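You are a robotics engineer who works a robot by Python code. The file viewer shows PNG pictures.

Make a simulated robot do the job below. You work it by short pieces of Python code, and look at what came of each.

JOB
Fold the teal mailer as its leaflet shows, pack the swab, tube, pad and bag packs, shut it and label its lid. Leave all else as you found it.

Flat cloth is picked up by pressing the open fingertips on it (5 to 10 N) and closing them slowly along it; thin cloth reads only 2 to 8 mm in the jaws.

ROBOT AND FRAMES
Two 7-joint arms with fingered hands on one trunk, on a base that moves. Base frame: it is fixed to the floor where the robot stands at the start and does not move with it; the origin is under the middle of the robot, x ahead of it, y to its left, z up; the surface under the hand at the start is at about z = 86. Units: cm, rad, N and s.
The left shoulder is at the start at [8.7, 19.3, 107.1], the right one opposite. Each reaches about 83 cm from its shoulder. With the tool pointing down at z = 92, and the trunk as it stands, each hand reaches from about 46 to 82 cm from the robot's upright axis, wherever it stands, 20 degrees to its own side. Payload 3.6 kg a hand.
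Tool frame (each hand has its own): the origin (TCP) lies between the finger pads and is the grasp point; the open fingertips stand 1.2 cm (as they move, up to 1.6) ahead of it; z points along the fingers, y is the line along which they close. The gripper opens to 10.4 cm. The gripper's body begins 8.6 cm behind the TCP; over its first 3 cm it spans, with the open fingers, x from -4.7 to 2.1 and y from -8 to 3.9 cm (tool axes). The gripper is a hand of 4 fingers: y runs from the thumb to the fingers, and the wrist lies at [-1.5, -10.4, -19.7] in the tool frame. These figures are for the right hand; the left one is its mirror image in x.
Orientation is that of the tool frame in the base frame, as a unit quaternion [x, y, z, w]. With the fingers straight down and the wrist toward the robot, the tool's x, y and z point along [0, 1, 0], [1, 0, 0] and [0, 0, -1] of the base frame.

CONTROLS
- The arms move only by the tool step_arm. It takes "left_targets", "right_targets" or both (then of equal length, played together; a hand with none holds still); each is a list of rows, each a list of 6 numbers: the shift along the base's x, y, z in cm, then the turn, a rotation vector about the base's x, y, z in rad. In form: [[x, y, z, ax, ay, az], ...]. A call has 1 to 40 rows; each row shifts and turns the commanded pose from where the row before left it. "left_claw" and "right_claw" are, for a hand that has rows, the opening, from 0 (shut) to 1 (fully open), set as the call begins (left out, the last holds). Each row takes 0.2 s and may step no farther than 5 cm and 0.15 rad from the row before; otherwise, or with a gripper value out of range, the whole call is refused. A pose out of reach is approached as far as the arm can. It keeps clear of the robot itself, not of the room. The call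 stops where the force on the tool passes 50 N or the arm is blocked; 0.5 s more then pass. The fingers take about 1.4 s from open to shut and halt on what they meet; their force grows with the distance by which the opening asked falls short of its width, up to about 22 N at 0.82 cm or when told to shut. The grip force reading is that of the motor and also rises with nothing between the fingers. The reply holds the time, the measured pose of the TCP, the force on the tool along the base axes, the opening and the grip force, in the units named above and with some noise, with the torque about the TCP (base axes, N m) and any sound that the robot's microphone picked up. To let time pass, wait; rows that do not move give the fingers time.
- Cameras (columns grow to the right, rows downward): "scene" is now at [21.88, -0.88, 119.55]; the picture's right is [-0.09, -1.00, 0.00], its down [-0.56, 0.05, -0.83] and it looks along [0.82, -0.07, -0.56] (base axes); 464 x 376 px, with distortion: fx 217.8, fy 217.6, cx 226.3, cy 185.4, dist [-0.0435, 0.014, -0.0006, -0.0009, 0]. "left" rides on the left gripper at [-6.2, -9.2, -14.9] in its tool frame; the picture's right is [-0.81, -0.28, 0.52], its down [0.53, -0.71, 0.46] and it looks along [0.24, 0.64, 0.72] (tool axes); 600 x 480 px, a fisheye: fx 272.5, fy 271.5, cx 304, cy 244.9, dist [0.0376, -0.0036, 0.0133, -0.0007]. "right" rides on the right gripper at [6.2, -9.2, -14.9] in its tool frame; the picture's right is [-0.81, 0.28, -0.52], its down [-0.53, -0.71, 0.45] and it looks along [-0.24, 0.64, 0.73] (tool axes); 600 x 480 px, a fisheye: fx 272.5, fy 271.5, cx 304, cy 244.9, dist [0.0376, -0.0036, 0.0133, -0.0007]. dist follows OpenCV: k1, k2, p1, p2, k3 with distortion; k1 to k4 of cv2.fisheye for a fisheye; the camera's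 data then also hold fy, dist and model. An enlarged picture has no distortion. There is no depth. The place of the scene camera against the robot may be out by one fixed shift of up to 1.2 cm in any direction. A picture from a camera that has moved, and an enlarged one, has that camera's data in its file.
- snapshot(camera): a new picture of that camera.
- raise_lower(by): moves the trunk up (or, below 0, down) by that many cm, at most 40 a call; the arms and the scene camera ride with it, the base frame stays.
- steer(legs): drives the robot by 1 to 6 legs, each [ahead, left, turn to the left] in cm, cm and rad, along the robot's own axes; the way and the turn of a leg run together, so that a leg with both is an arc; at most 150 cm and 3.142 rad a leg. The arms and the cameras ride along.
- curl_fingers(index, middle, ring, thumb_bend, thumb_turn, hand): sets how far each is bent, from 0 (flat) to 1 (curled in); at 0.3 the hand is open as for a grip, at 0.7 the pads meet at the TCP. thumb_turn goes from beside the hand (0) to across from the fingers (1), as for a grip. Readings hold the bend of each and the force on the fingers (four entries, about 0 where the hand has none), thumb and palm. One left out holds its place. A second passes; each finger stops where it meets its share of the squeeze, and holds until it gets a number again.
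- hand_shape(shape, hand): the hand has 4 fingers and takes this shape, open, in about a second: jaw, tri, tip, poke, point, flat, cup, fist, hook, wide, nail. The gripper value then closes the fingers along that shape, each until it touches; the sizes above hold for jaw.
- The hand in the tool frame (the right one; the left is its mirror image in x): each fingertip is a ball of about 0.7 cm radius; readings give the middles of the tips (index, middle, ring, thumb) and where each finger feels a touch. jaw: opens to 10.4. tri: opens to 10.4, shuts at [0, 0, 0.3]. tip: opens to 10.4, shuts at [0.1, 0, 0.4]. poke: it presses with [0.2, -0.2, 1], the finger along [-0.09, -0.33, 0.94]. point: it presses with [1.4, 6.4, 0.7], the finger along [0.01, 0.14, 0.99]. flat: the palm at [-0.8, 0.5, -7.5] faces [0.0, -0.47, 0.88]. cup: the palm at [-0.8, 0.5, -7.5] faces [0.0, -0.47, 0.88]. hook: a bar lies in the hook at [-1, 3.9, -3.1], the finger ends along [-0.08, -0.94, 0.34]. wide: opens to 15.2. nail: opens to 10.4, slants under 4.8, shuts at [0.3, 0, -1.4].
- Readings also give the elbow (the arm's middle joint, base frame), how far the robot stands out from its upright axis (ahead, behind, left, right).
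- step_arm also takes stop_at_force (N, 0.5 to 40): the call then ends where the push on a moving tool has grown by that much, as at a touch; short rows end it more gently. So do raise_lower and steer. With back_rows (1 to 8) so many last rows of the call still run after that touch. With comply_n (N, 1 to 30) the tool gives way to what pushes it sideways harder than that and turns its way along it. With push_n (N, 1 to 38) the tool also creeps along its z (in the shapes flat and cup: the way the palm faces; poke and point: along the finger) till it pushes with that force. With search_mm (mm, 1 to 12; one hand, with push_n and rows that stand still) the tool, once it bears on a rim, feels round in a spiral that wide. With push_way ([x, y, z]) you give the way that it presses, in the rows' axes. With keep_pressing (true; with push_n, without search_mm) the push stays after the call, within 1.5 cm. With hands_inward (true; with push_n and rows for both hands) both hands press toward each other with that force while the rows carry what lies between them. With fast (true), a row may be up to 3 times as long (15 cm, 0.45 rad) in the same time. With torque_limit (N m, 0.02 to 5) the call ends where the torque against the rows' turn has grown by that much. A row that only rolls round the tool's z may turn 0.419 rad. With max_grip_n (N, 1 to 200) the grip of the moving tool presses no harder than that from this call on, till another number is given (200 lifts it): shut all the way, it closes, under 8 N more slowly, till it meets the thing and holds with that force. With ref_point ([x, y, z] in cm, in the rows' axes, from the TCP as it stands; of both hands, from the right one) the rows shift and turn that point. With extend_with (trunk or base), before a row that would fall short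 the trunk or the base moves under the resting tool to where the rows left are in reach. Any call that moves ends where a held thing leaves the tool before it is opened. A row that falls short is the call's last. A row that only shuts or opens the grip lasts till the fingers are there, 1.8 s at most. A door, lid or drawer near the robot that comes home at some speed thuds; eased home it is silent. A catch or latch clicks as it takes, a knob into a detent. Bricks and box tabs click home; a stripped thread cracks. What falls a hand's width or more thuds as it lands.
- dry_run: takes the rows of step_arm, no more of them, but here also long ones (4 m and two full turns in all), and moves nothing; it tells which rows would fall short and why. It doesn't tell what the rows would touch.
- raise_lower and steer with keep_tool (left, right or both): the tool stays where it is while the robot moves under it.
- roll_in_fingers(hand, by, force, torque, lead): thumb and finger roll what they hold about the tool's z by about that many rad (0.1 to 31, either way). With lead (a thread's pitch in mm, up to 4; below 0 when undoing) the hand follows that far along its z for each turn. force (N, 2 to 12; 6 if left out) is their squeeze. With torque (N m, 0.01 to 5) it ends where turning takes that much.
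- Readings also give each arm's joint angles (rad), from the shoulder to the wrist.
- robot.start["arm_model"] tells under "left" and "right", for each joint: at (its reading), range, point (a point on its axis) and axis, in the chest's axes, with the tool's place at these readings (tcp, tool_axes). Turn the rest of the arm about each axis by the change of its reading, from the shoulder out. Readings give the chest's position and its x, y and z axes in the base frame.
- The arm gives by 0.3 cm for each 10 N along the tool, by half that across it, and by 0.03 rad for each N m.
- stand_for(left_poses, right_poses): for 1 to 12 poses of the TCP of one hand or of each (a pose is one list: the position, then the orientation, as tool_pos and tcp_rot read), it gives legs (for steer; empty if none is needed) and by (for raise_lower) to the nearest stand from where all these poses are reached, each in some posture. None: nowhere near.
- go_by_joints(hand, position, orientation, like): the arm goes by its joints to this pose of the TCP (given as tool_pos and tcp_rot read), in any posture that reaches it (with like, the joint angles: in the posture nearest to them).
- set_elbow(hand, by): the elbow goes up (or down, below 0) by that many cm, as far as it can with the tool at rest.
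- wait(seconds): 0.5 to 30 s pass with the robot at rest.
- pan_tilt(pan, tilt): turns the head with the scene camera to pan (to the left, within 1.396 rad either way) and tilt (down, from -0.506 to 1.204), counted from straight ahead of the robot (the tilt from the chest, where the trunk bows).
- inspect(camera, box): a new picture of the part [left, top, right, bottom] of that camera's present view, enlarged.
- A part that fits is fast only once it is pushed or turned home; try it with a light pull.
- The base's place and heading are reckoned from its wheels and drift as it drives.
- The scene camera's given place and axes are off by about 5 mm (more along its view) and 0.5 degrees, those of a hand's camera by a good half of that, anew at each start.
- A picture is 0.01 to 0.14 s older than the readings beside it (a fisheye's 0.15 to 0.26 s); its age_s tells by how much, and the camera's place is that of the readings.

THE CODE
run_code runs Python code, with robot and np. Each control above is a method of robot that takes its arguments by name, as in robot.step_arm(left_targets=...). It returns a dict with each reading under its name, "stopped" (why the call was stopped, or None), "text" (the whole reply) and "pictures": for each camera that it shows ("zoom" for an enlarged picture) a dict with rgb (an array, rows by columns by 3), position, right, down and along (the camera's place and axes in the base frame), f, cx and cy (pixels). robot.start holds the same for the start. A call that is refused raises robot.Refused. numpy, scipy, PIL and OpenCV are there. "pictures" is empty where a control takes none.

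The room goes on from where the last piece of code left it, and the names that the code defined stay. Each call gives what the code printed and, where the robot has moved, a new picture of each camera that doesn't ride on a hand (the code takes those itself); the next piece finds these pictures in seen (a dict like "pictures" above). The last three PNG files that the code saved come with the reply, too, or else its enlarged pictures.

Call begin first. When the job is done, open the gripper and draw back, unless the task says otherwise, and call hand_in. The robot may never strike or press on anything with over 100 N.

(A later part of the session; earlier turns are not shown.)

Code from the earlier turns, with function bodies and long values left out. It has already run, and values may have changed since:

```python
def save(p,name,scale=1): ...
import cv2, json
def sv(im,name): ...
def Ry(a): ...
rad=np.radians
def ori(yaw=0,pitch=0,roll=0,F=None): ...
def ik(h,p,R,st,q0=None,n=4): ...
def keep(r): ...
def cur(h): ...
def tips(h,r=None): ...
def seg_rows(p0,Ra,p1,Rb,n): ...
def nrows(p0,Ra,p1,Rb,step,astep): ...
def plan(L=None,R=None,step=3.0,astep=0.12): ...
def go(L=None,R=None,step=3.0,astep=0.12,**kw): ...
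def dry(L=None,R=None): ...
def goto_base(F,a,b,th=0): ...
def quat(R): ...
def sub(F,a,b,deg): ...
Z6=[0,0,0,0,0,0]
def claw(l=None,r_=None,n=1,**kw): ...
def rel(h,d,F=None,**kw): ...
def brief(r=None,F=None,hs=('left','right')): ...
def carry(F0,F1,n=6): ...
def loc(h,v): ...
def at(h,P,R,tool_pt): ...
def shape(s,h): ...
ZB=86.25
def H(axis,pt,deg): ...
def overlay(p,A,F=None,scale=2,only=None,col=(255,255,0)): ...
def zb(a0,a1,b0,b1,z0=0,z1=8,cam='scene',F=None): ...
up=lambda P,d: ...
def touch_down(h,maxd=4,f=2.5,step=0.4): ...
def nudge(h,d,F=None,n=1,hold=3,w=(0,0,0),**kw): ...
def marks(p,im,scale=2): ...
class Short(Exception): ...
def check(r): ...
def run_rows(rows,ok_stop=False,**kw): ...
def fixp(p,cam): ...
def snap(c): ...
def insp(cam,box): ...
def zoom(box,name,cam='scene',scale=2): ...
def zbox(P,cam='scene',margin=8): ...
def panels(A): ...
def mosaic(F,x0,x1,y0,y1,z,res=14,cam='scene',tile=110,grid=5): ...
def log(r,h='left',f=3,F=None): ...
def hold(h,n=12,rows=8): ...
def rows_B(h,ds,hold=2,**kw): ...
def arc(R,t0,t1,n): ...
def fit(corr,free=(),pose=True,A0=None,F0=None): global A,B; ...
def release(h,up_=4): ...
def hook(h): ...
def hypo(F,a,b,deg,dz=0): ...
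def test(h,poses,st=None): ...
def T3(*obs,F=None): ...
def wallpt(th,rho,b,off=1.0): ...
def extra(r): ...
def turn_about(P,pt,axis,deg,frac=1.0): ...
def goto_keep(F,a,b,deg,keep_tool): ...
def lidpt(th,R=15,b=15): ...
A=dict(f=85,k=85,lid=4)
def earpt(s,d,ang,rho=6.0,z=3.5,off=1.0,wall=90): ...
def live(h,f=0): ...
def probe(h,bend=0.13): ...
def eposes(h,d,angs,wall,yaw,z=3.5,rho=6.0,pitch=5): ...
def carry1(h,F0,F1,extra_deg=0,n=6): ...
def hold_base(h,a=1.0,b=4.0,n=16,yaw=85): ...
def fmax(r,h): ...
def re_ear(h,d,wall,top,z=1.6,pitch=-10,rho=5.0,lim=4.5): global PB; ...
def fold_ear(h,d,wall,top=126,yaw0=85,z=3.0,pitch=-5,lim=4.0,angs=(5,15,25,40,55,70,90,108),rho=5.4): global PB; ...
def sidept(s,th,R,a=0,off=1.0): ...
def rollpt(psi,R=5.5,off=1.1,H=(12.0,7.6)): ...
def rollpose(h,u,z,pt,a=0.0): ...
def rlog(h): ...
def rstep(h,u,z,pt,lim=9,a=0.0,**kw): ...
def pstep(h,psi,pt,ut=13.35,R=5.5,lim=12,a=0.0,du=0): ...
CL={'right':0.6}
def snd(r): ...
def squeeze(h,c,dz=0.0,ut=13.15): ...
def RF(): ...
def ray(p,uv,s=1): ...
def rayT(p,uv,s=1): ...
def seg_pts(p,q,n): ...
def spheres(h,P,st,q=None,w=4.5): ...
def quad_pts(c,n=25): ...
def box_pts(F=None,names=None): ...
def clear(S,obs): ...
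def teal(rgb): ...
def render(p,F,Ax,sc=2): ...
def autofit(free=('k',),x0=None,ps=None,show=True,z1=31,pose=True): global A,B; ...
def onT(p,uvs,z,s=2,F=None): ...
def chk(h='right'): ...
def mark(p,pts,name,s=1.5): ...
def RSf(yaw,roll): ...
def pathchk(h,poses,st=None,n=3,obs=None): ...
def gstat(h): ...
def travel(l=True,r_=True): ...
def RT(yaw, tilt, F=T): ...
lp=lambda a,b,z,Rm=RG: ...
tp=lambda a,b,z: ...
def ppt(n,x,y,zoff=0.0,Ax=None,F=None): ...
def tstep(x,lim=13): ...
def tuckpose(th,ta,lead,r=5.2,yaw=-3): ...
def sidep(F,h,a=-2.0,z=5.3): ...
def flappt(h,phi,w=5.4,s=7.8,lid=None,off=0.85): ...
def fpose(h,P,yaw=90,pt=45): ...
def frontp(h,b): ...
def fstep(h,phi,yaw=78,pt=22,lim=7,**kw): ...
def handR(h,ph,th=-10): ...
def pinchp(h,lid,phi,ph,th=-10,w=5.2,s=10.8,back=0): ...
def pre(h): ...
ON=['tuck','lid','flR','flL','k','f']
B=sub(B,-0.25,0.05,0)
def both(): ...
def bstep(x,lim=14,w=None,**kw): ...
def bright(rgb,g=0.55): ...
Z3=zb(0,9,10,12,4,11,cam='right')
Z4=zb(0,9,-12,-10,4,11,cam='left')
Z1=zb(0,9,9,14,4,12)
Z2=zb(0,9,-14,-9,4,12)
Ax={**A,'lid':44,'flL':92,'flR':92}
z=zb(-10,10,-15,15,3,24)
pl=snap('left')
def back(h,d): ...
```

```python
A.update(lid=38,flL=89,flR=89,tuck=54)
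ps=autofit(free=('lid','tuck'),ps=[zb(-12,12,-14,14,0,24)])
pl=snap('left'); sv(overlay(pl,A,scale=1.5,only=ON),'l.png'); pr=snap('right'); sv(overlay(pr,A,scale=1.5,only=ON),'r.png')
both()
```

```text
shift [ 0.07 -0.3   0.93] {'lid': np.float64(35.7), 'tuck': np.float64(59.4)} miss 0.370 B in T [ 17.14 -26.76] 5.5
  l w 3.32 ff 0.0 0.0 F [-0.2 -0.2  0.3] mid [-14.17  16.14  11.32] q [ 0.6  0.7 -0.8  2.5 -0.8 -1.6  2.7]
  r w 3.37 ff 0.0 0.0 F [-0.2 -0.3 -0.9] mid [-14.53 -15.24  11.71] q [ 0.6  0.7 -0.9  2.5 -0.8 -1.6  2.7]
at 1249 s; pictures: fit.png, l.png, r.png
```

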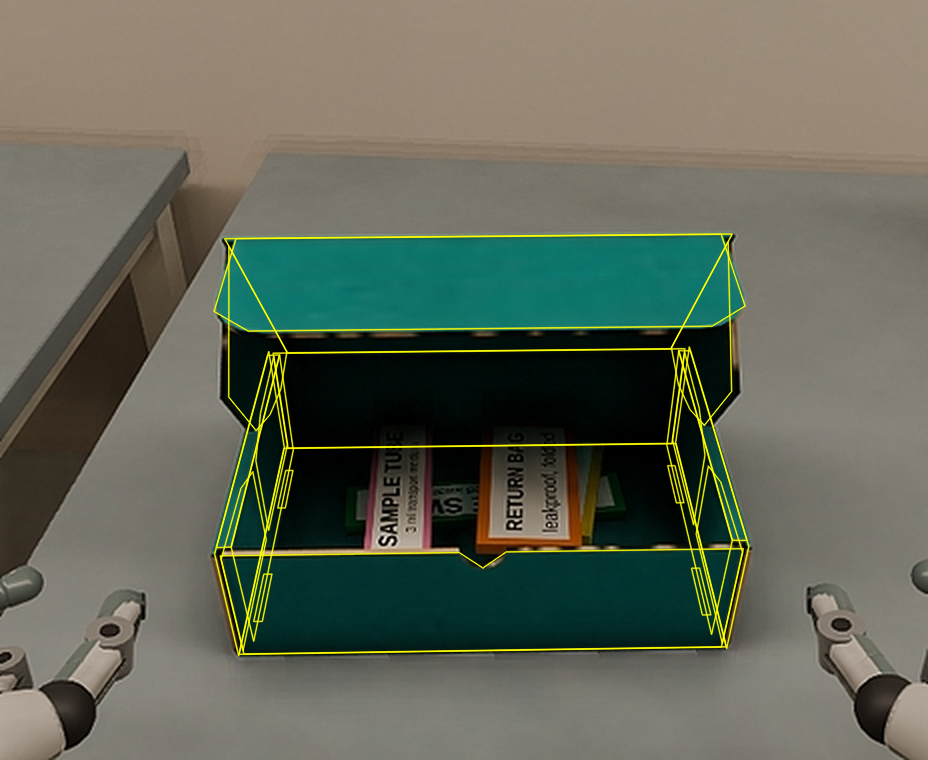

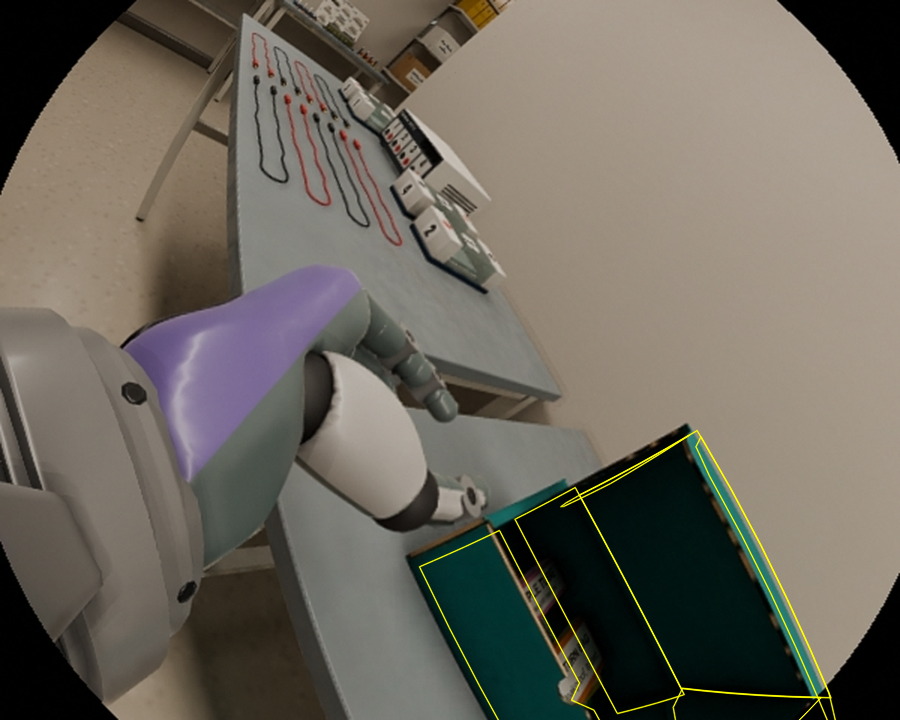

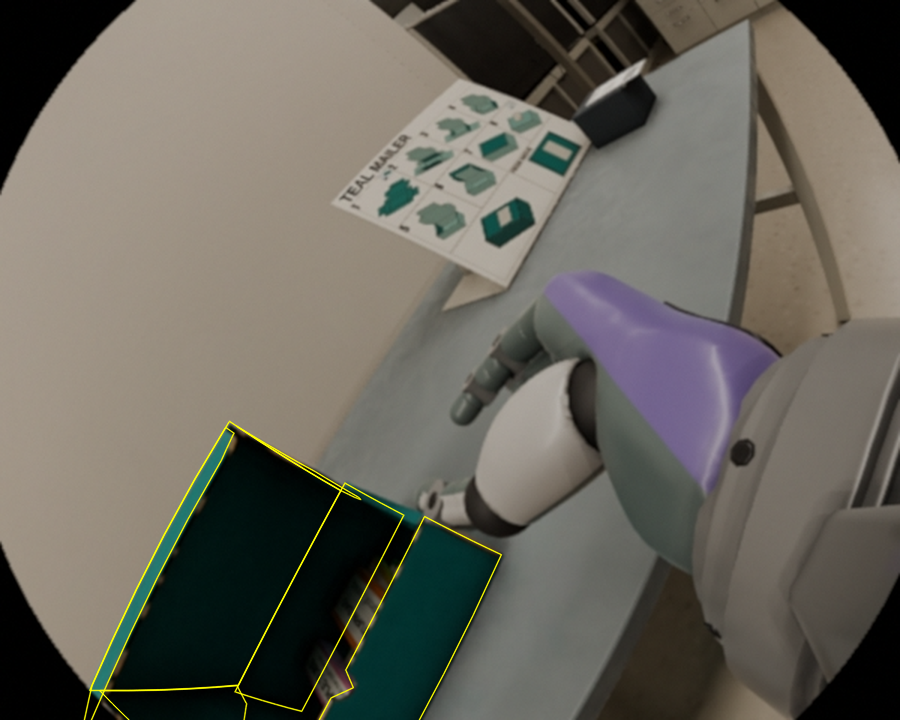

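```python
B=sub(B,0,0.15,-0.3)
def vpose(th,ta,s=12.6,r=3.6,off=0.78,offt=None,bi=2.8,bt=0.0,lean=0.25):
    Ax=dict(lid=th,tuck=ta); Pi=ppt('lid',15.4+s,bi,-off,Ax); Pt=ppt('tuck',31+r,bt,-(off if offt is None else offt),Ax)
    y=Pi-Pt; D=np.linalg.norm(y); y/=D; z=B.R@np.array([0,lean,-1.]); z-=y*(z@y); z/=np.linalg.norm(z); Rm=np.c_[np.cross(y,z),y,z]
    return at('right',(Pi+Pt)/2,Rm,[0,0,0.38]),float(np.clip((D-1.5)/10.4,0,1))
VS=[(36,58),(46,63),(57,68),(58,85),(60,103),(66,103),(72,101)]
BK=(B.w([9.1,1.0,ZB+5.3]),RT(-88,5,B))
for sa,sb,sd in [(-55,0,0),(-55,6,-20),(-57,10,-20),(-54,10,-25)]:
    st=hypo(B,sa,sb,sd); print('--',sa,sb,sd); test('right',[vpose(*x)[0] for x in VS[::2]],st); test('left',[up(BK,8),BK],st)
print([round(vpose(*x)[1],2) for x in VS])
```

```text
-- -55 0 0
right [ -1.44   1.35 105.75] ok 0.44 [ 2.05  0.37 -1.22  1.42  1.51 -1.56  0.73]
right [ -5.11   1.3  101.26] ok 0.46 [ 1.89  0.65 -1.28  2.05  1.07 -1.24  1.06]
right [-4.83  1.24 99.73] ok 0.30 [ 1.65  0.79 -1.23  2.21  0.66 -0.93  1.03]
right [-5.86  1.2  96.95] ok 0.26 [ 1.41  0.85 -1.18  2.25  0.37 -0.73  1.05]
left [ 9.1   1.   99.55] ok 0.62 [ 2.26  0.23 -1.95  0.84 -0.65  1.07  1.95]
left [ 9.1   1.   91.55] ok 0.65 [ 2.01  0.25 -1.67  0.82 -0.98  1.06  1.97]
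-- -55 6 -20
right [ -1.44   1.35 105.75] ok 0.38 [ 2.11 -0.02 -1.26  1.04  1.56 -1.53  0.41]
right [ -5.11   1.3  101.26] ok 0.72 [ 1.91  0.34 -1.3   1.8   1.19 -1.14  0.76]
right [-4.83  1.24 99.73] ok 0.56 [ 1.68  0.49 -1.24  1.96  0.93 -0.81  0.65]
right [-5.86  1.2  96.95] ok 0.51 [ 1.49  0.56 -1.22  2.    0.79 -0.59  0.56]
left [ 9.1   1.   99.55] ok 0.85 [ 2.11  0.76 -1.56  1.29  1.96 -1.07 -0.77]
left [ 9.1   1.   91.55] ok 0.94 [ 1.8   0.73 -1.29  1.28  1.73 -1.07 -0.8 ]
-- -57 10 -20
right [ -1.44   1.35 105.75] ok 0.40 [ 2.12 -0.01 -1.25  0.92  1.58 -1.54  0.27]
right [ -5.11   1.3  101.26] ok 0.80 [ 1.89  0.4  -1.26  1.72  1.26 -1.13  0.61]
right [-4.83  1.24 99.73] ok 0.64 [ 1.66  0.54 -1.18  1.87  1.09 -0.78  0.45]
right [-5.86  1.2  96.95] ok 0.60 [ 1.49  0.61 -1.16  1.91  1.04 -0.55  0.31]
left [ 9.1   1.   99.55] ok 0.61 [ 2.3   0.57 -1.96  1.09 -0.82  0.93  2.21]
left [ 9.1   1.   91.55] ok 0.77 [ 2.03  0.59 -1.7   1.08 -1.09  0.91  2.23]
-- -54 10 -25
right [ -1.44   1.35 105.75] ok 0.36 [ 2.12 -0.04 -1.27  1.02  1.6  -1.53  0.33]
right [ -5.11   1.3  101.26] ok 0.74 [ 1.9   0.34 -1.28  1.78  1.26 -1.12  0.64]
right [-4.83  1.24 99.73] ok 0.59 [ 1.67  0.49 -1.22  1.92  1.06 -0.78  0.48]
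right [-5.86  1.2  96.95] ok 0.55 [ 1.49  0.56 -1.2   1.96  1.01 -0.56  0.34]
left [ 9.1   1.   99.55] ok 0.91 [ 2.06  0.82 -1.48  1.39  1.84 -1.07 -0.63]
left [ 9.1   1.   91.55] ok 0.97 [ 1.78  0.8  -1.28  1.38  1.67 -1.03 -0.67]
[0.53, 0.52, 0.52, 0.48, 0.43, 0.43, 0.44]
at 1249 s; pictures: none, as the robot has not moved
```

```python
PLs=[(B.w([-8,21,101]),handR('left',58,-18)),(B.w([-3,25,104]),handR('left',45,-25)),(B.w([-8,28,104]),ori(-70,0,F=B))]
PRs=[(B.w([-8,-21,101]),handR('right',58,-18)),(B.w([-3,-25,104]),handR('right',45,-25)),(B.w([-8,-28,104]),ori(70,0,F=B))]
print(dry(L=PLs,R=PRs)[:300])
go(L=PLs,R=PRs,step=2,astep=0.1); both()
```

```text
left hand would fall short: row 1, 2 (row 1: joint 4 at its end (1 is at the shoulder); short by 8.3 cm and 0.244 rad; another posture of the arm reaches the last pose; with extend_with the robot looks for a place from which the rows are in reach)
right hand would fall short: row 1 (row 1: joint 4 a
  >> left hand out of reach, approached as far as the arm can : row 1 (row 1: joint 4 at its end (1 is at the shoulder); short by 0.9 cm and 0.035 rad)
Traceback (most recent call last):
  File "code196", line 4, in <module>
    go(L=PLs,R=PRs,step=2,astep=0.1); both()
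    ~~^^^^^^^^^^^^^^^^^^^^^^^^^^^^^^
  File "code14", line 45, in go
    return run_rows(plan(L,R,step,astep),**kw)
  File "code29", line 15, in run_rows
    check(r)
    ~~~~~^^^
  File "code29", line 6, in check
    print('  >>',k,':',r[k]); raise Short(k)
                              ^^^^^^^^^^^^^^
Short: left hand out of reach, approached as far as the arm can
at 1250 s; pictures: scene
```

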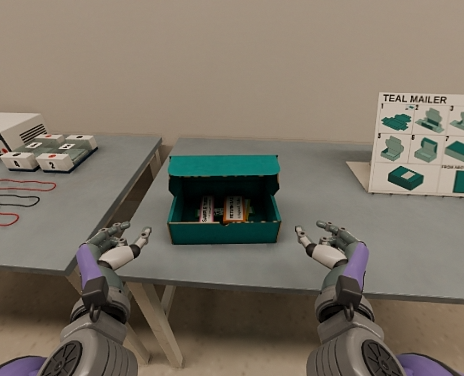

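```python
def safe_go(L=None,R=None,**kw):
    t=dry(L=L,R=R)
    if not t.startswith('every row'): print(t[:400]); raise Short('dry')
    return go(L=L,R=R,**kw)
PLs=[(B.w([-6,19,99]),cur('left')[1]),(B.w([-1,24,102]),handR('left',58,-15)),(B.w([-2,25,104]),handR('left',40,-28)),(B.w([-6,28,104]),ori(-70,0,F=B))]
PRs=[(B.w([-6,-19,99]),cur('right')[1]),(B.w([-1,-24,102]),handR('right',58,-15)),(B.w([-2,-25,104]),handR('right',40,-28)),(B.w([-6,-28,104]),ori(70,0,F=B))]
safe_go(L=PLs,R=PRs,step=2,astep=0.1); both()
```

```text
l w 3.32 ff 0.0 0.1 F [0.  0.  0.5] mid [-5.93 28.1  17.39] q [ 1.7  1.  -0.7  1.4  1.7 -1.6 -0.8]
  r w 3.37 ff 0.1 0.0 F [0.3 0.3 0. ] mid [ -5.92 -28.    17.58] q [ 1.7  0.9 -0.7  1.4  1.7 -1.6 -0.8]
at 1258 s; pictures: scene
```

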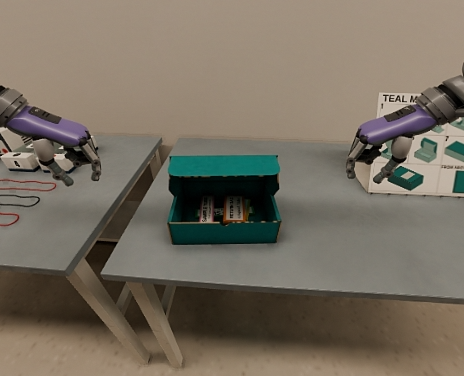

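```python
travel(); goto_base(B,-55,6,rad(-20))
keep(robot.pan_tilt(pan=0.25,tilt=0.75))
shape('jaw','left'); claw(l=0.95,r_=0.75,n=3,max_grip_n=200)
def teal(rgb):
    f=cv2.GaussianBlur(rgb,(3,3),0).astype(float); return ((f[...,1]>1.45*f[...,0]+3)&(f[...,2]>1.25*f[...,0]+2)&(f[...,2]>0.65*f[...,1]))|(f.max(-1)<28)
def fillholes(m):
    from scipy.ndimage import binary_fill_holes,binary_closing
    return binary_fill_holes(binary_closing(m,iterations=3))
_teal=teal
teal=lambda rgb: fillholes(_teal(rgb))
A.update(flL=87,flR=87)
ps=autofit(free=('lid','tuck'),ps=[zb(-12,12,-14,14,0,24)])
```

```text
base at [-55.14   6.12] -19.78014094918736 None
shift [-0.04  0.05  0.22] {'lid': np.float64(35.6), 'tuck': np.float64(59.1)} miss 0.012 B in T [ 17.08 -26.56] 5.4
at 1266 s; pictures: scene, fit.png
```

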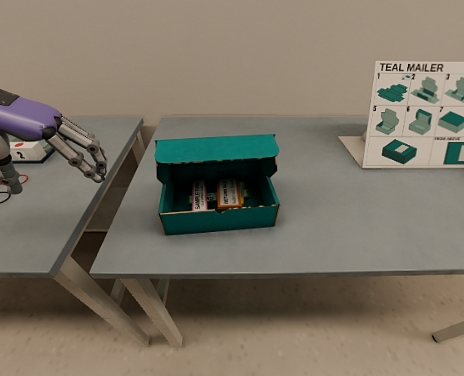

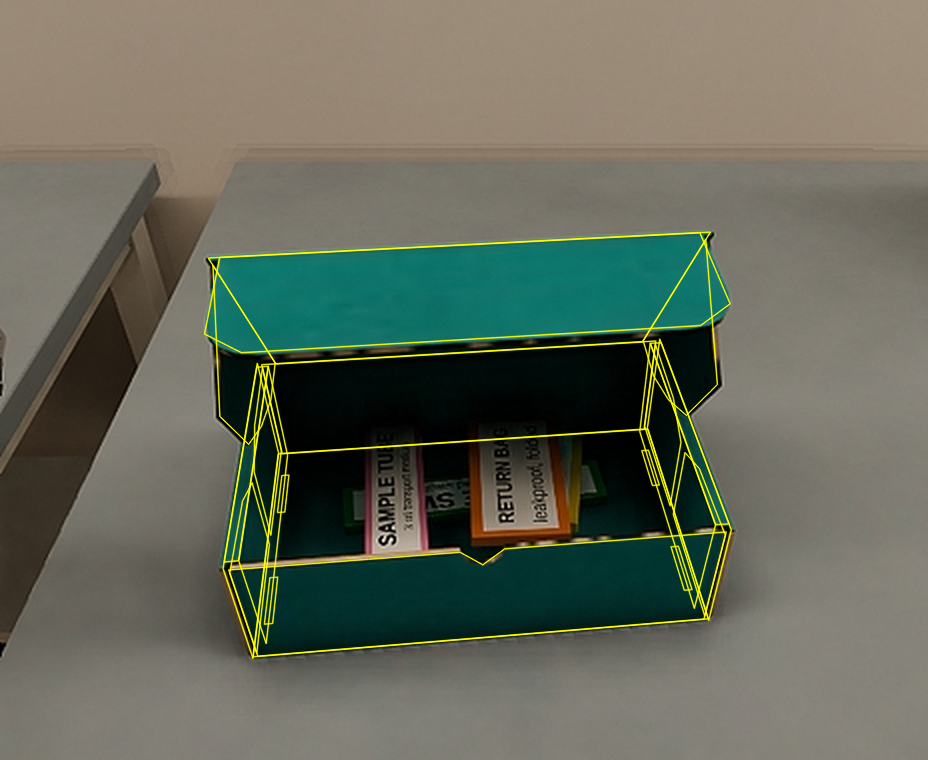

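```python
P,c=vpose(35.6,59,off=2.0,r=3.2)
safe_go(R=[(B.w([-8,-14,113]),ori(45,-5,F=B)),up(P,6),P],step=2); claw(r_=c,n=2); CL['right']=c
def vstep(th,ta,lim=14,**kw):
    P,c=vpose(th,ta,**kw); k={}
    if abs(c-CL['right'])>0.03: k['right_claw']=c; CL['right']=c
    r=go(R=[P]*3,step=0.5,astep=0.04,**k); t=B.l(tips('right'))[[0,3]]-[0,0,ZB]
    print((th,ta),'c %.2f'%CL['right'],'idx',t[0].round(2),'th',t[1].round(2),'ff',r['right_finger forces'][0],r['right_finger forces'][4],'F',(np.array(r['right_mean force'])@B.R).round(1),'L',r['left_finger forces'][:5])
    if np.linalg.norm(r['right_mean force'])>lim: raise Short('force')
for x in [(36,59),(42,62),(49,65),(57,68)]: vstep(*x)
Ax={**A,'lid':57,'tuck':68}
z=zb(-12,12,-14,14,0,22); sv(overlay(z,Ax,only=ON),'z.png')
pl=snap('left'); sv(overlay(pl,Ax,scale=1.5,only=ON),'l.png')
```

```text
(36, 59) c 0.53 idx [ 1.39  2.8  17.94] th [-4.61  0.14 20.54] ff 0.1 0.1 F [ 0.2  0.4 -0. ] L [0.0, 0.1, 0.1, 0.1, 0.1]
(42, 62) c 0.53 idx [ 0.51  2.78 17.03] th [-5.83 -0.04 18.86] ff 0.1 0.9 F [-0.1 -0.4  0.9] L [0.0, 0.1, 0.0, 0.0, 0.0]
(49, 65) c 0.53 idx [-0.99  2.72 16.19] th [-7.51 -0.13 17.07] ff 0.1 1.3 F [ 0.2 -0.   1.6] L [0.1, 0.1, 0.1, 0.0, 0.0]
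(57, 68) c 0.53 idx [-1.89  2.75 14.7 ] th [-8.47 -0.09 14.44] ff 0.4 2.1 F [-1.2 -0.1  1.9] L [0.0, 0.0, 0.0, 0.0, 0.0]
at 1280 s; pictures: scene, z.png, l.png
```

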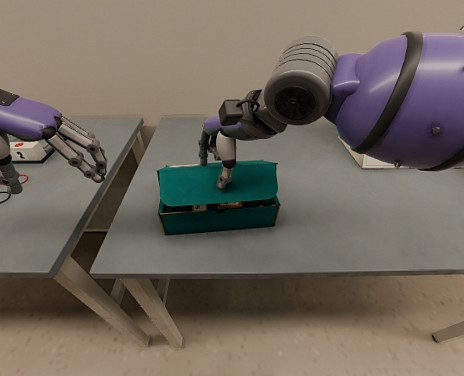

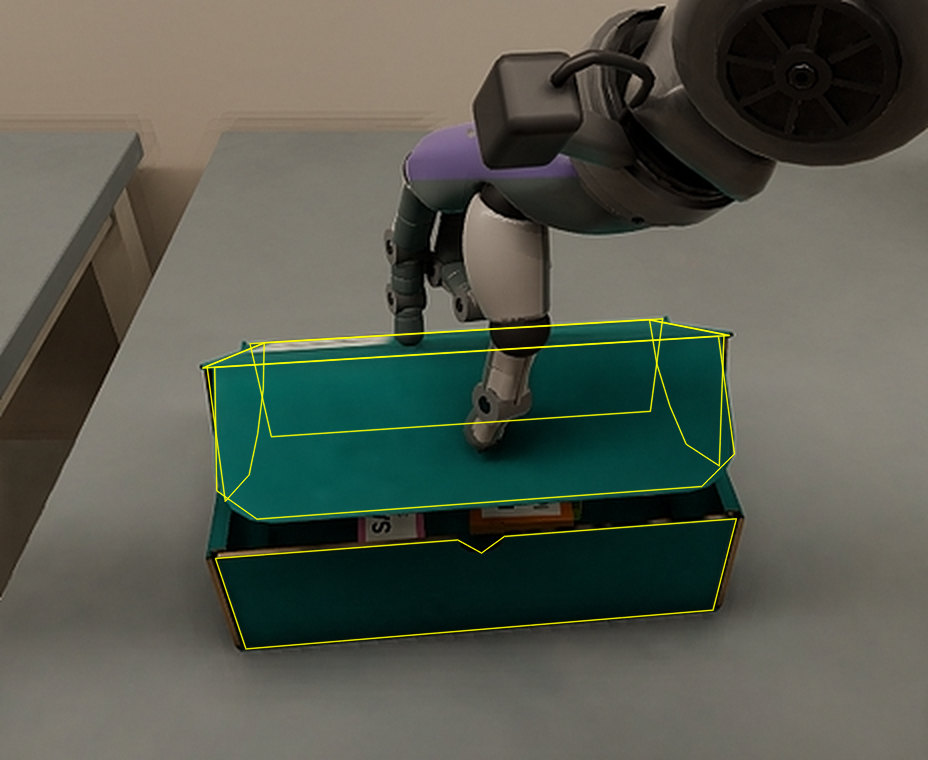

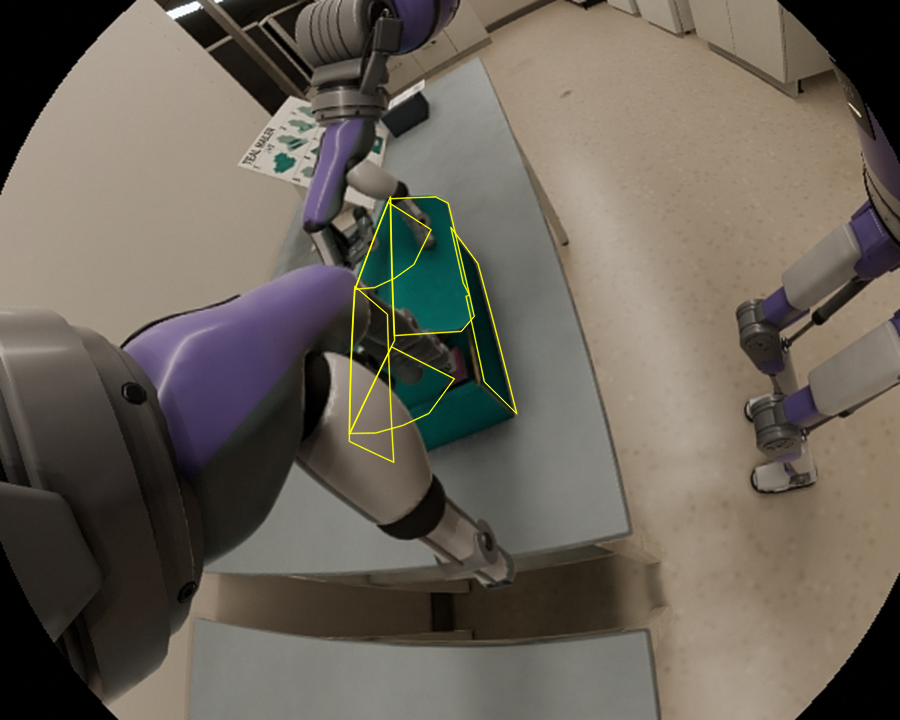

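```python
RB=RT(-87,3,B)
PLs=[(B.w([8,24,103]),RT(-80,3,B)),(B.w([12,14,100]),RB),(B.w([12,1,98]),RB),(B.w([11,1,ZB+5.2]),RB)]
pathchk('left',PLs,n=1)
safe_go(L=PLs,step=2)
t=B.l(tips('left')); print(t-[0,0,ZB])
da=8.85-(t[0,0]+t[3,0])/2
r=nudge('left',[da,0,0],F=B,n=4,hold=2); print(B.l(tips('left'))-[0,0,ZB],r['left_finger forces'],r['right_finger forces'])
pl=snap('left'); sv(overlay(pl,Ax,scale=1.5,only=ON),'l.png')
```

```text
[ 22.8  -1.9 103. ] e 0.00 mg 0.46 leaf 64.2 idxk | box 9.2 idxk 
[ 27.7 -11.5 100. ] e 0.00 mg 0.52 leaf 53.6 ringk | box 5.6 idx 
[ 28.9 -24.4  98. ] e 0.00 mg 0.66 leaf 40.5 ringk | box 4.5 idx 
[ 27.9 -24.5  91.4] e 0.00 mg 0.76 leaf 40.0 idxk | box 1.0 cam 
[[10.88 -4.68  4.82]
 [12.46 -4.52  4.95]
 [13.98 -4.55  5.36]
 [10.73  6.59  5.13]]
[[ 8.95 -4.75  4.71]
 [10.53 -4.59  4.82]
 [12.06 -4.61  5.24]
 [ 8.8   6.52  4.99]] [1.2, 0.0, 0.0, 0.0, 1.0, 0.1] [0.0, 0.1, 0.0, 0.0, 2.4, 0.0]
at 1287 s; pictures: scene, l.png
```

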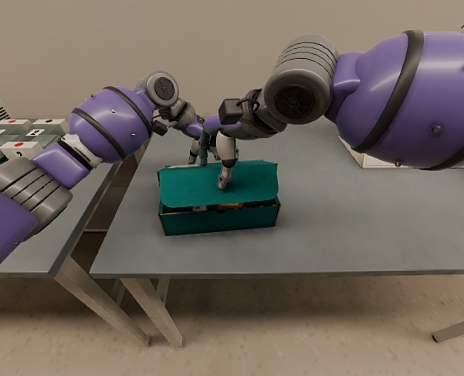

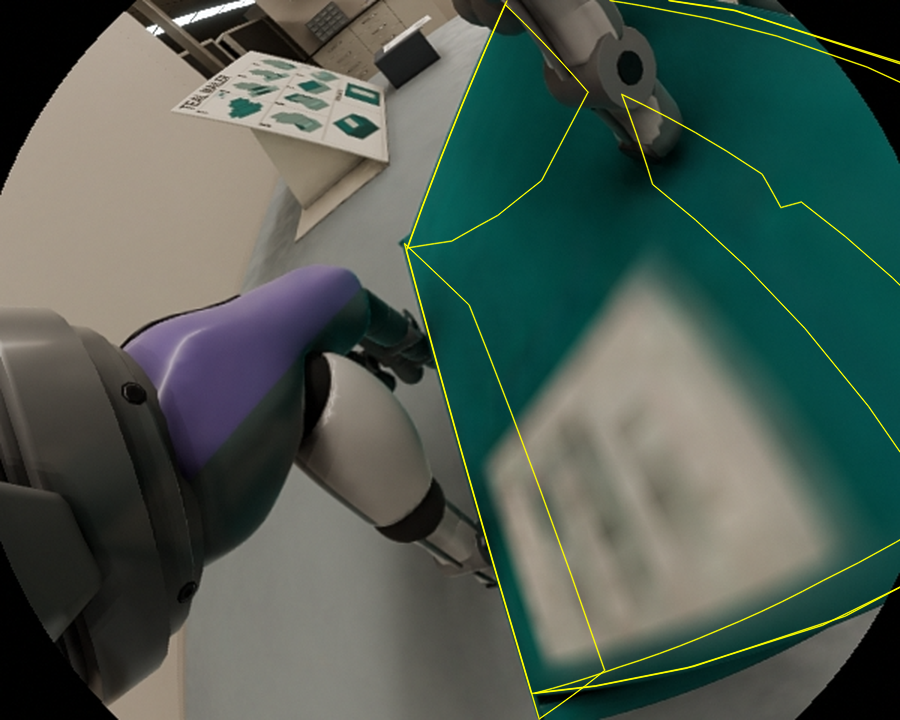

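```python
for x in [(58,80),(59,91),(60,101)]: vstep(*x,off=0.75)
Ax={**A,'lid':60,'tuck':101}
z=zb(-12,12,-14,14,0,18); sv(overlay(z,Ax,only=ON),'z.png')
pr=snap('right'); sv(overlay(pr,Ax,scale=1.5,only=ON),'r.png')
Z3=zb(-9,-5,6,13,6,14,cam='right'); sv(overlay(Z3,Ax,scale=1.5,only=ON),'r2.png')
```

```text
STOPPED: stopped in row 6 (right hand): the held thing left the tool; the commanded pose is now the measured one
Traceback (most recent call last):
  File "code201", line 1, in <module>
    for x in [(58,80),(59,91),(60,101)]: vstep(*x,off=0.75)
                                         ~~~~~^^^^^^^^^^^^^
  File "code199", line 6, in vstep
    r=go(R=[P]*3,step=0.5,astep=0.04,**k); t=B.l(tips('right'))[[0,3]]-[0,0,ZB]
  File "code14", line 45, in go
    return run_rows(plan(L,R,step,astep),**kw)
  File "code29", line 14, in run_rows
    raise Short(r['stopped'])
Short: stopped in row 6 (right hand): the held thing left the tool; the commanded pose is now the measured one
at 1289 s; pictures: scene
```

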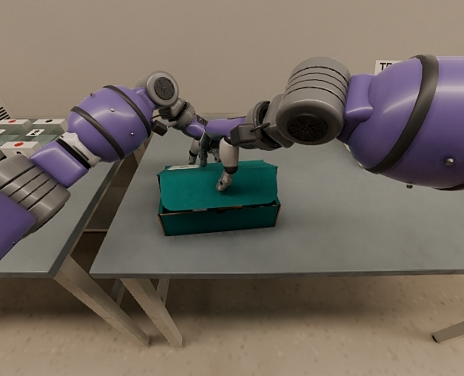

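```python
r=keep(robot.wait(seconds=0.5)); print(B.l(tips('right'))[[0,3]]-[0,0,ZB],r['right_finger forces'],r['right_width'],r['left_finger forces'],r.get('right_touch'))
for x in [(58,80)]: 
    Ax=dict(lid=x[0],tuck=x[1]); print(B.l(ppt('lid',28,2.8,-0.75,Ax))-[0,0,ZB],B.l(ppt('tuck',34.6,0,-0.75,Ax))-[0,0,ZB])
Ax={**A,'lid':61,'tuck':72}
z=zb(-12,12,-14,14,0,18); sv(overlay(z,Ax,only=ON),'z.png')
pr=snap('right'); sv(overlay(pr,Ax,scale=1.5,only=ON),'r.png')
```

```text
[[-2.46  2.67 14.72]
 [-8.34 -0.01 13.78]] [0.0, 0.0, 0.0, 0.0, 3.3, 0.1] 5.19 [0.7, 0.1, 0.1, 0.0, 0.9, 0.1] [None, None, None, [-0.45, -3.45, 1.07]]
[-2.13  2.77 14.63] [-7.99 -0.   13.48]
at 1290 s; pictures: scene, z.png, r.png
```

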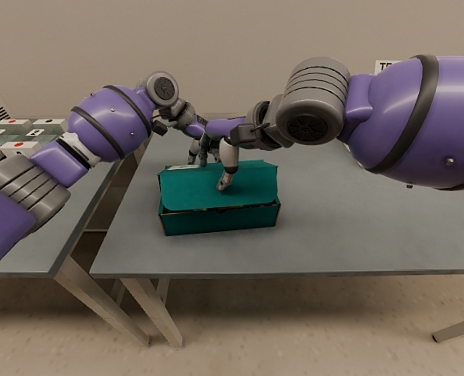

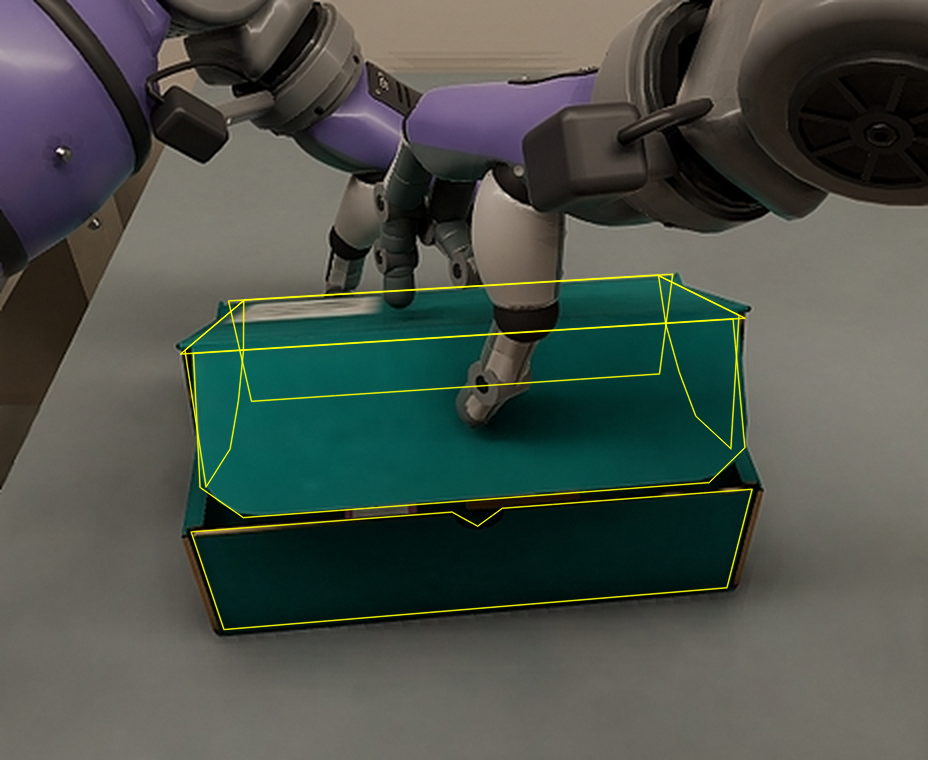

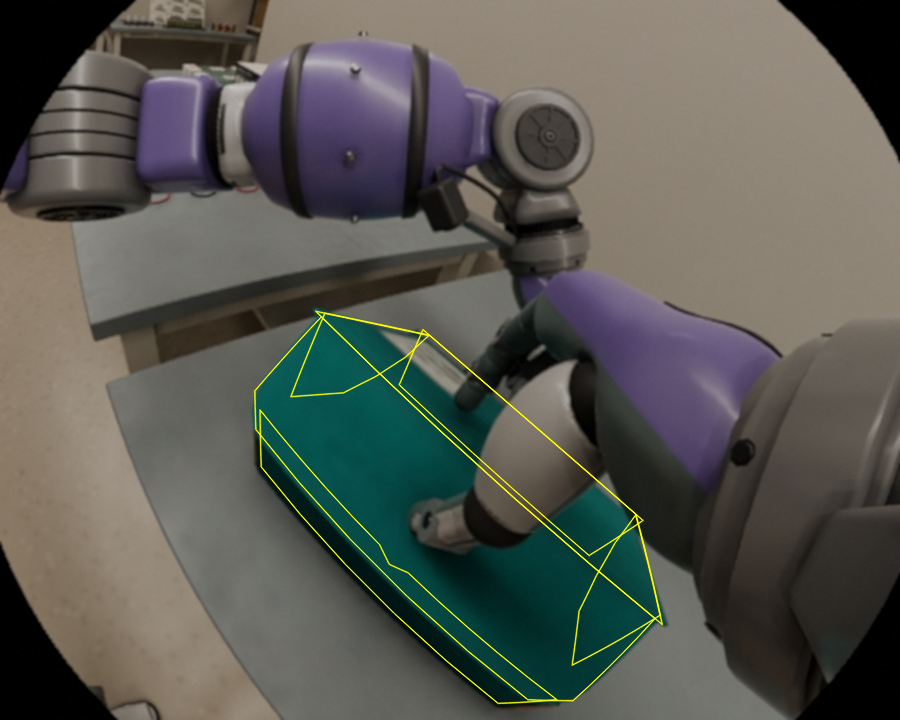

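```python
def vpose2(th,ta,r=4.8,offt=0.75,offi=0.8,bi=2.8,lean=0.25,extra=(0,0,0)):
    Ax=dict(lid=th,tuck=ta); Pt=ppt('tuck',31+r,0,-offt,Ax)+B.R@np.array(extra,float)
    ti,tt=live('right',0),live('right',3); D=np.linalg.norm(ti-tt)
    ss=np.linspace(6,15.3,200); P0=ppt('lid',15.4,bi,-offi,Ax); P1=ppt('lid',16.4,bi,-offi,Ax); Pis=P0+ss[:,None]*(P1-P0)
    k=np.argmin(np.abs(np.linalg.norm(Pis-Pt,axis=1)-D)); Pi=Pis[k]
    y=Pi-Pt; y/=np.linalg.norm(y); z=B.R@np.array([0,lean,-1.]); z-=y*(z@y); z/=np.linalg.norm(z); Rm=np.c_[np.cross(y,z),y,z]
    return at('right',Pt,Rm,tt),ss[k]
def vstep2(th,ta,lim=14,**kw):
    P,s_=vpose2(th,ta,**kw)
    for i in range(3):
        r=go(R=[P]*3,step=0.4,astep=0.04,ok_stop=True)
        if not r['stopped']: break
    r=keep(robot.wait(seconds=0.5)); t=B.l(tips('right'))[[0,3]]-[0,0,ZB]
    print((th,ta),'s %.1f'%s_,'idx',t[0].round(2),'th',t[1].round(2),'ff',r['right_finger forces'][0],r['right_finger forces'][4],'F',(np.array(r['right_mean force'])@B.R).round(1),'L',r['left_finger forces'][0],r['left_finger forces'][4],snd(r))
    if np.linalg.norm(r['right_mean force'])>lim: raise Short('force')
r=claw(r_=0.64,n=3,ok_stop=True) if False else keep(robot.step_arm(right_targets=[Z6]*4,right_claw=0.64)); CL['right']=0.64
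vstep2(58,56,r=4.0); vstep2(58,56); vstep2(58,70); vstep2(58,82)
Ax={**A,'lid':58,'tuck':82}
z=zb(-12,12,-14,14,0,18); sv(overlay(z,Ax,only=ON),'z.png')
pr=snap('right'); sv(overlay(pr,Ax,scale=1.5,only=ON),'r.png')
```

```text
(58, 56) s 11.6 idx [-1.14  3.13 14.07] th [-8.79  0.32 14.71] ff 0.0 1.1 F [-0.1 -0.1  1.2] L 0.3 0.1 []
(58, 56) s 12.4 idx [-2.06  2.76 14.44] th [-9.57 -0.11 14.35] ff 0.0 0.2 F [ 0.3 -0.1 -0. ] L 0.2 0.0 []
(58, 70) s 12.2 idx [-1.96  2.72 14.45] th [-9.54 -0.14 13.31] ff 0.1 1.5 F [-1.7  0.4  1.1] L 0.9 0.3 []
(58, 82) s 11.5 idx [-0.91  2.83 14.04] th [-8.54  0.29 12.58] ff 0.1 3.5 F [-2.6 -1.2  1.7] L 1.1 1.7 []
at 1304 s; pictures: scene, z.png, r.png
```

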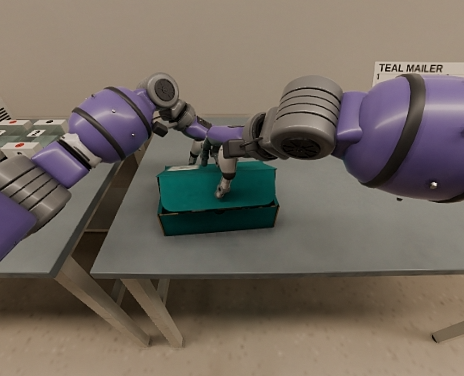

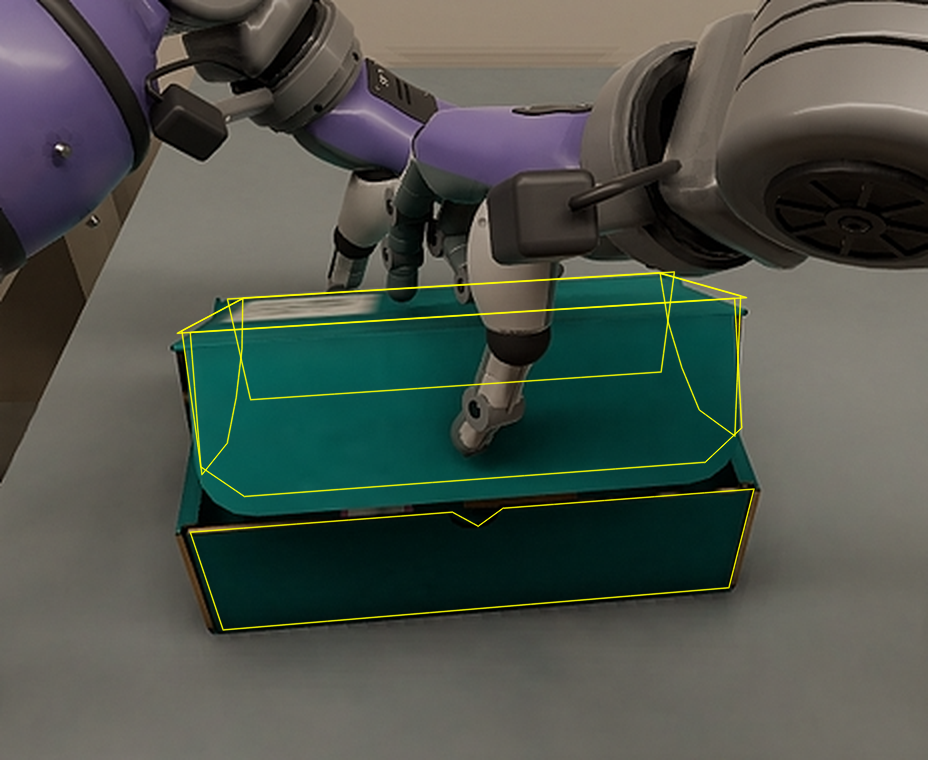

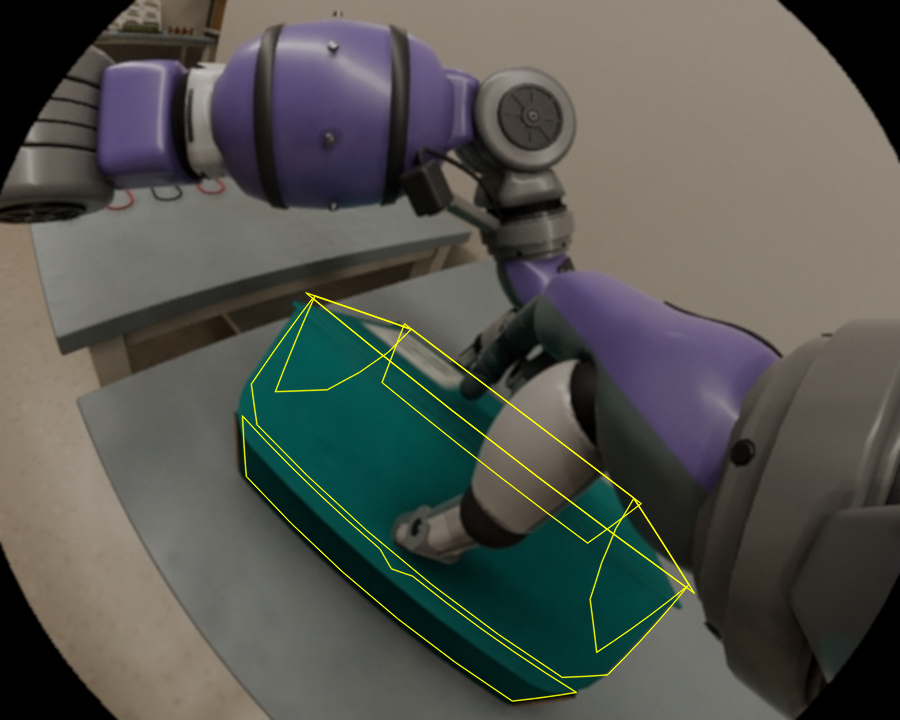

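```python
vstep2(60.5,91,r=4.3); vstep2(60.5,102,r=4.3)
Ax={**A,'lid':61,'tuck':101}
z=zb(-12,12,-14,14,0,18); sv(overlay(z,Ax,only=ON),'z.png'); Z1=z
pr=snap('right'); save(pr,'r.png',1.5); Z2=pr
Z3=zb(-9,-5,8,13,6,14,cam='right'); save(Z3,'r2.png',1.5)
```

```text
(60.5, 91) s 10.4 idx [-0.63  2.55 12.98] th [-8.24  0.21 11.64] ff 0.0 4.3 F [-4.   0.3  2.2] L 2.1 1.6 []
(60.5, 102) s 9.8 idx [ 0.22  2.48 12.77] th [-7.35 -0.12 11.4 ] ff 0.0 4.7 F [-4.7  0.8  1.9] L 2.9 1.5 []
at 1310 s; pictures: scene, z.png, r.png, r2.png
```

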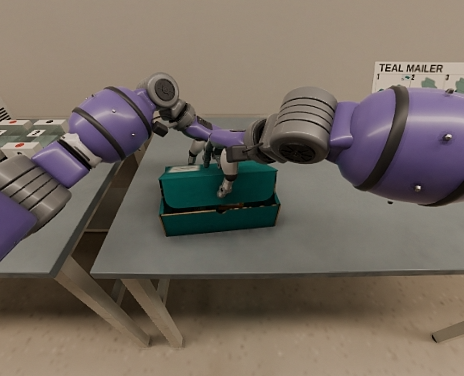

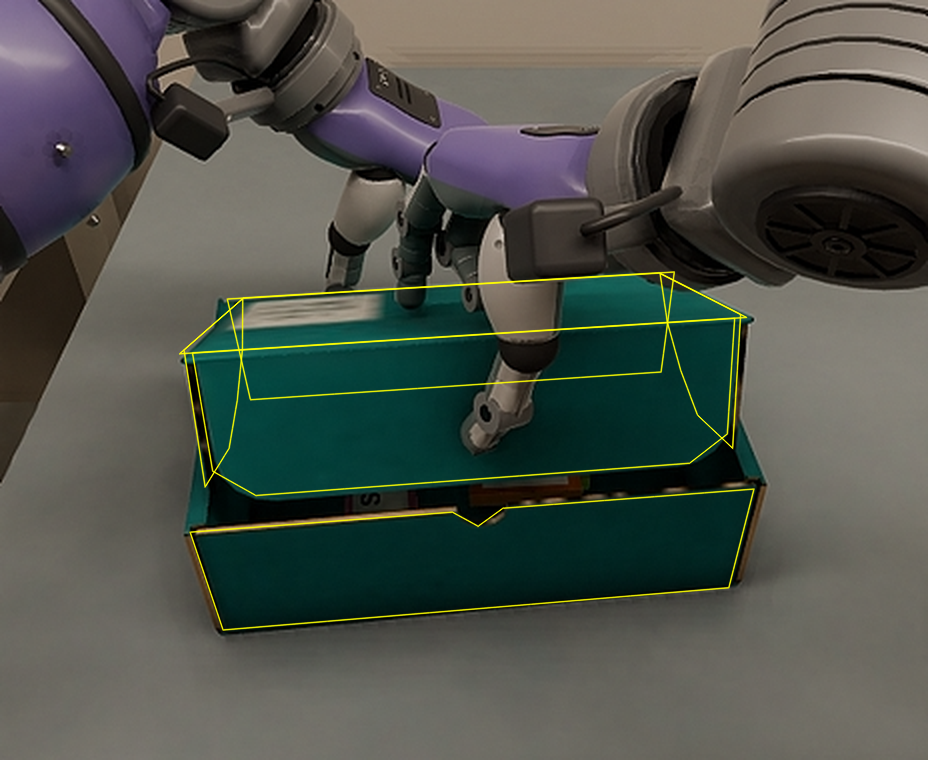

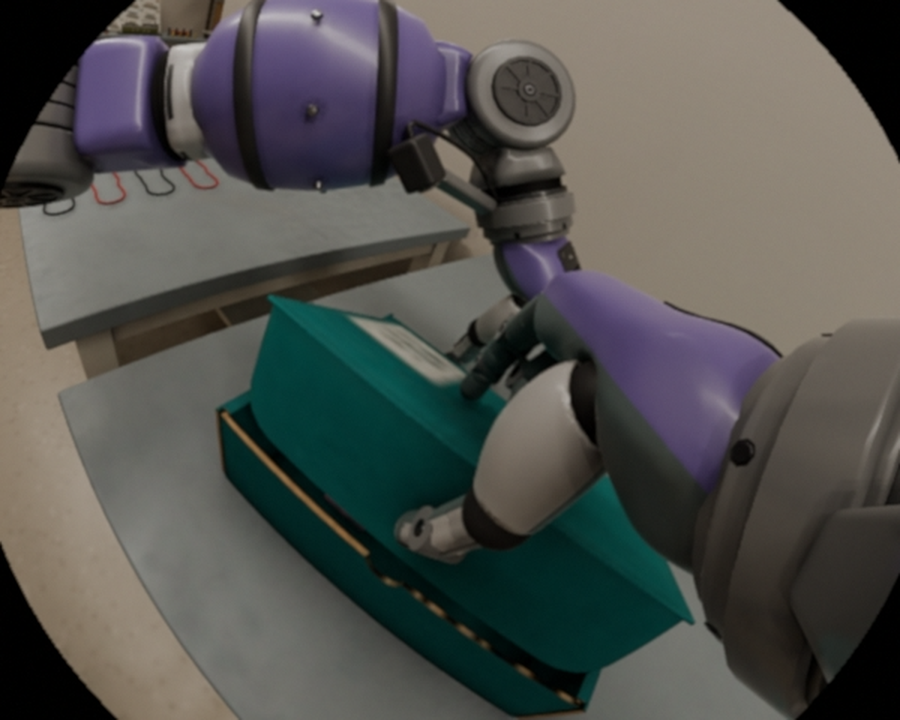

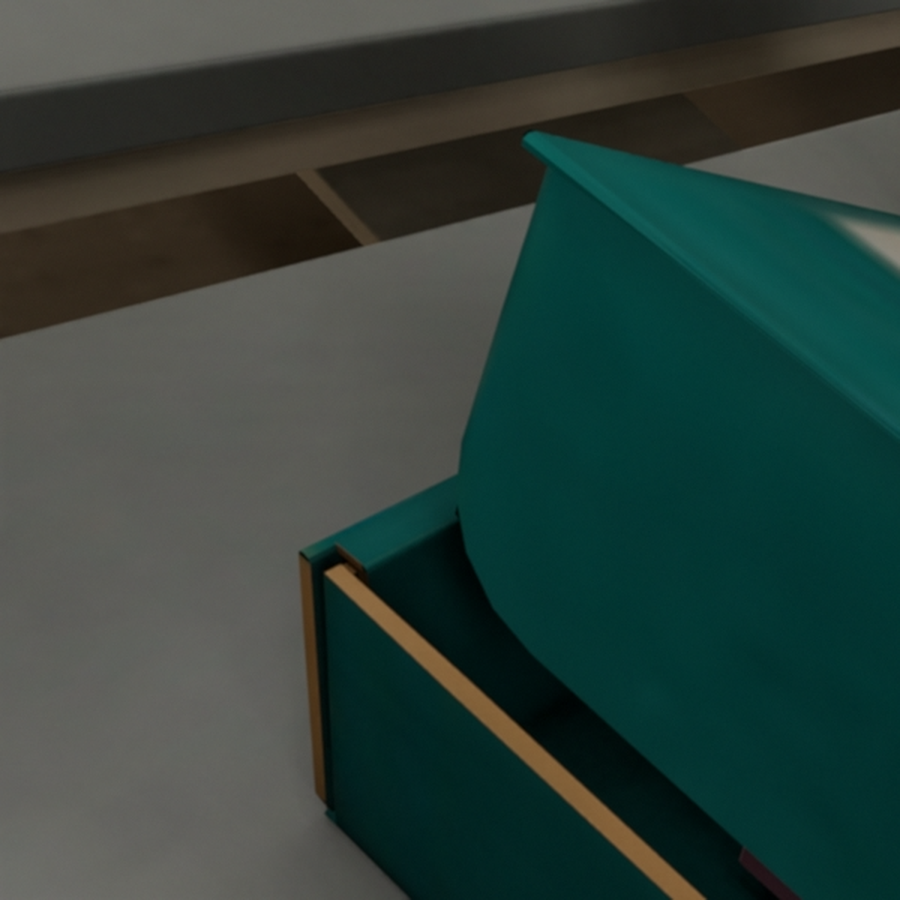

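```python
def ray2(p,s,uv):
    d=ray(p,(np.array(uv,float)+.5)/s-.5)[0]@B.R; o=B.l(p['position'])-[0,0,ZB]; return o,d
def at_b(p,s,uv,b):
    o,d=ray2(p,s,uv); return o+d*(b-o[1])/d[1]
def tipcheck(p,s,lidc,wall,tip):
    o,d=ray2(p,s,wall); W=o+d*(7.25-o[2])/d[2]
    # crease: on the circle about the hinge, hinge taken 15.9 behind the wall top
    Hh=np.array([W[0]+15.95,7.3]); o,d=ray2(p,s,lidc); ts=np.linspace(5,70,6000); Q=o+ts[:,None]*d; e=np.abs(np.hypot(Q[:,0]-Hh[0],Q[:,2]-Hh[1])-15.5); e[Q[:,0]>Hh[0]]=9; C=Q[e.argmin()]
    o,d=ray2(p,s,tip); Q=o+ts[:,None]*d; e=np.abs(np.hypot(Q[:,0]-C[0],Q[:,2]-C[2])-6.55); e[Q[:,2]>C[2]-3]=9; Tp=Q[e.argmin()]
    print('wall',W.round(2),'crease',C.round(2),'tip',Tp.round(2),'R',np.hypot(Tp[0]-Hh[0],Tp[2]-Hh[1]).round(2),'tuck dir',np.degrees(np.arctan2(C[0]-Tp[0],Tp[2]-C[2])).round(1),'lid',np.degrees(np.arctan2(Hh[0]-C[0],C[2]-Hh[1])).round(1))
tipcheck(Z1,2,(180,359),(200,529),(260,496)); tipcheck(Z1,2,(753,318),(740,485),(690,463))
tipcheck(Z3,1.5,(527,140),(352,577),(600,716))
```

```text
wall [-7.88 11.71  7.25] crease [-5.55 11.26 14.7 ] tip [-7.29  9.07  8.38] R 15.4 tuck dir 164.6 lid 61.5
wall [ -7.72 -11.59   7.25] crease [ -5.36 -11.6   14.75] tip [-7.34 -9.29  8.5 ] R 15.62 tuck dir 162.4 lid 61.3
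wall [-8.19 11.54  7.25] crease [-5.97 11.3  14.49] tip [-7.64  7.09  8.16] R 15.43 tuck dir 165.2 lid 62.3
at 1310 s; pictures: none, as the robot has not moved
```

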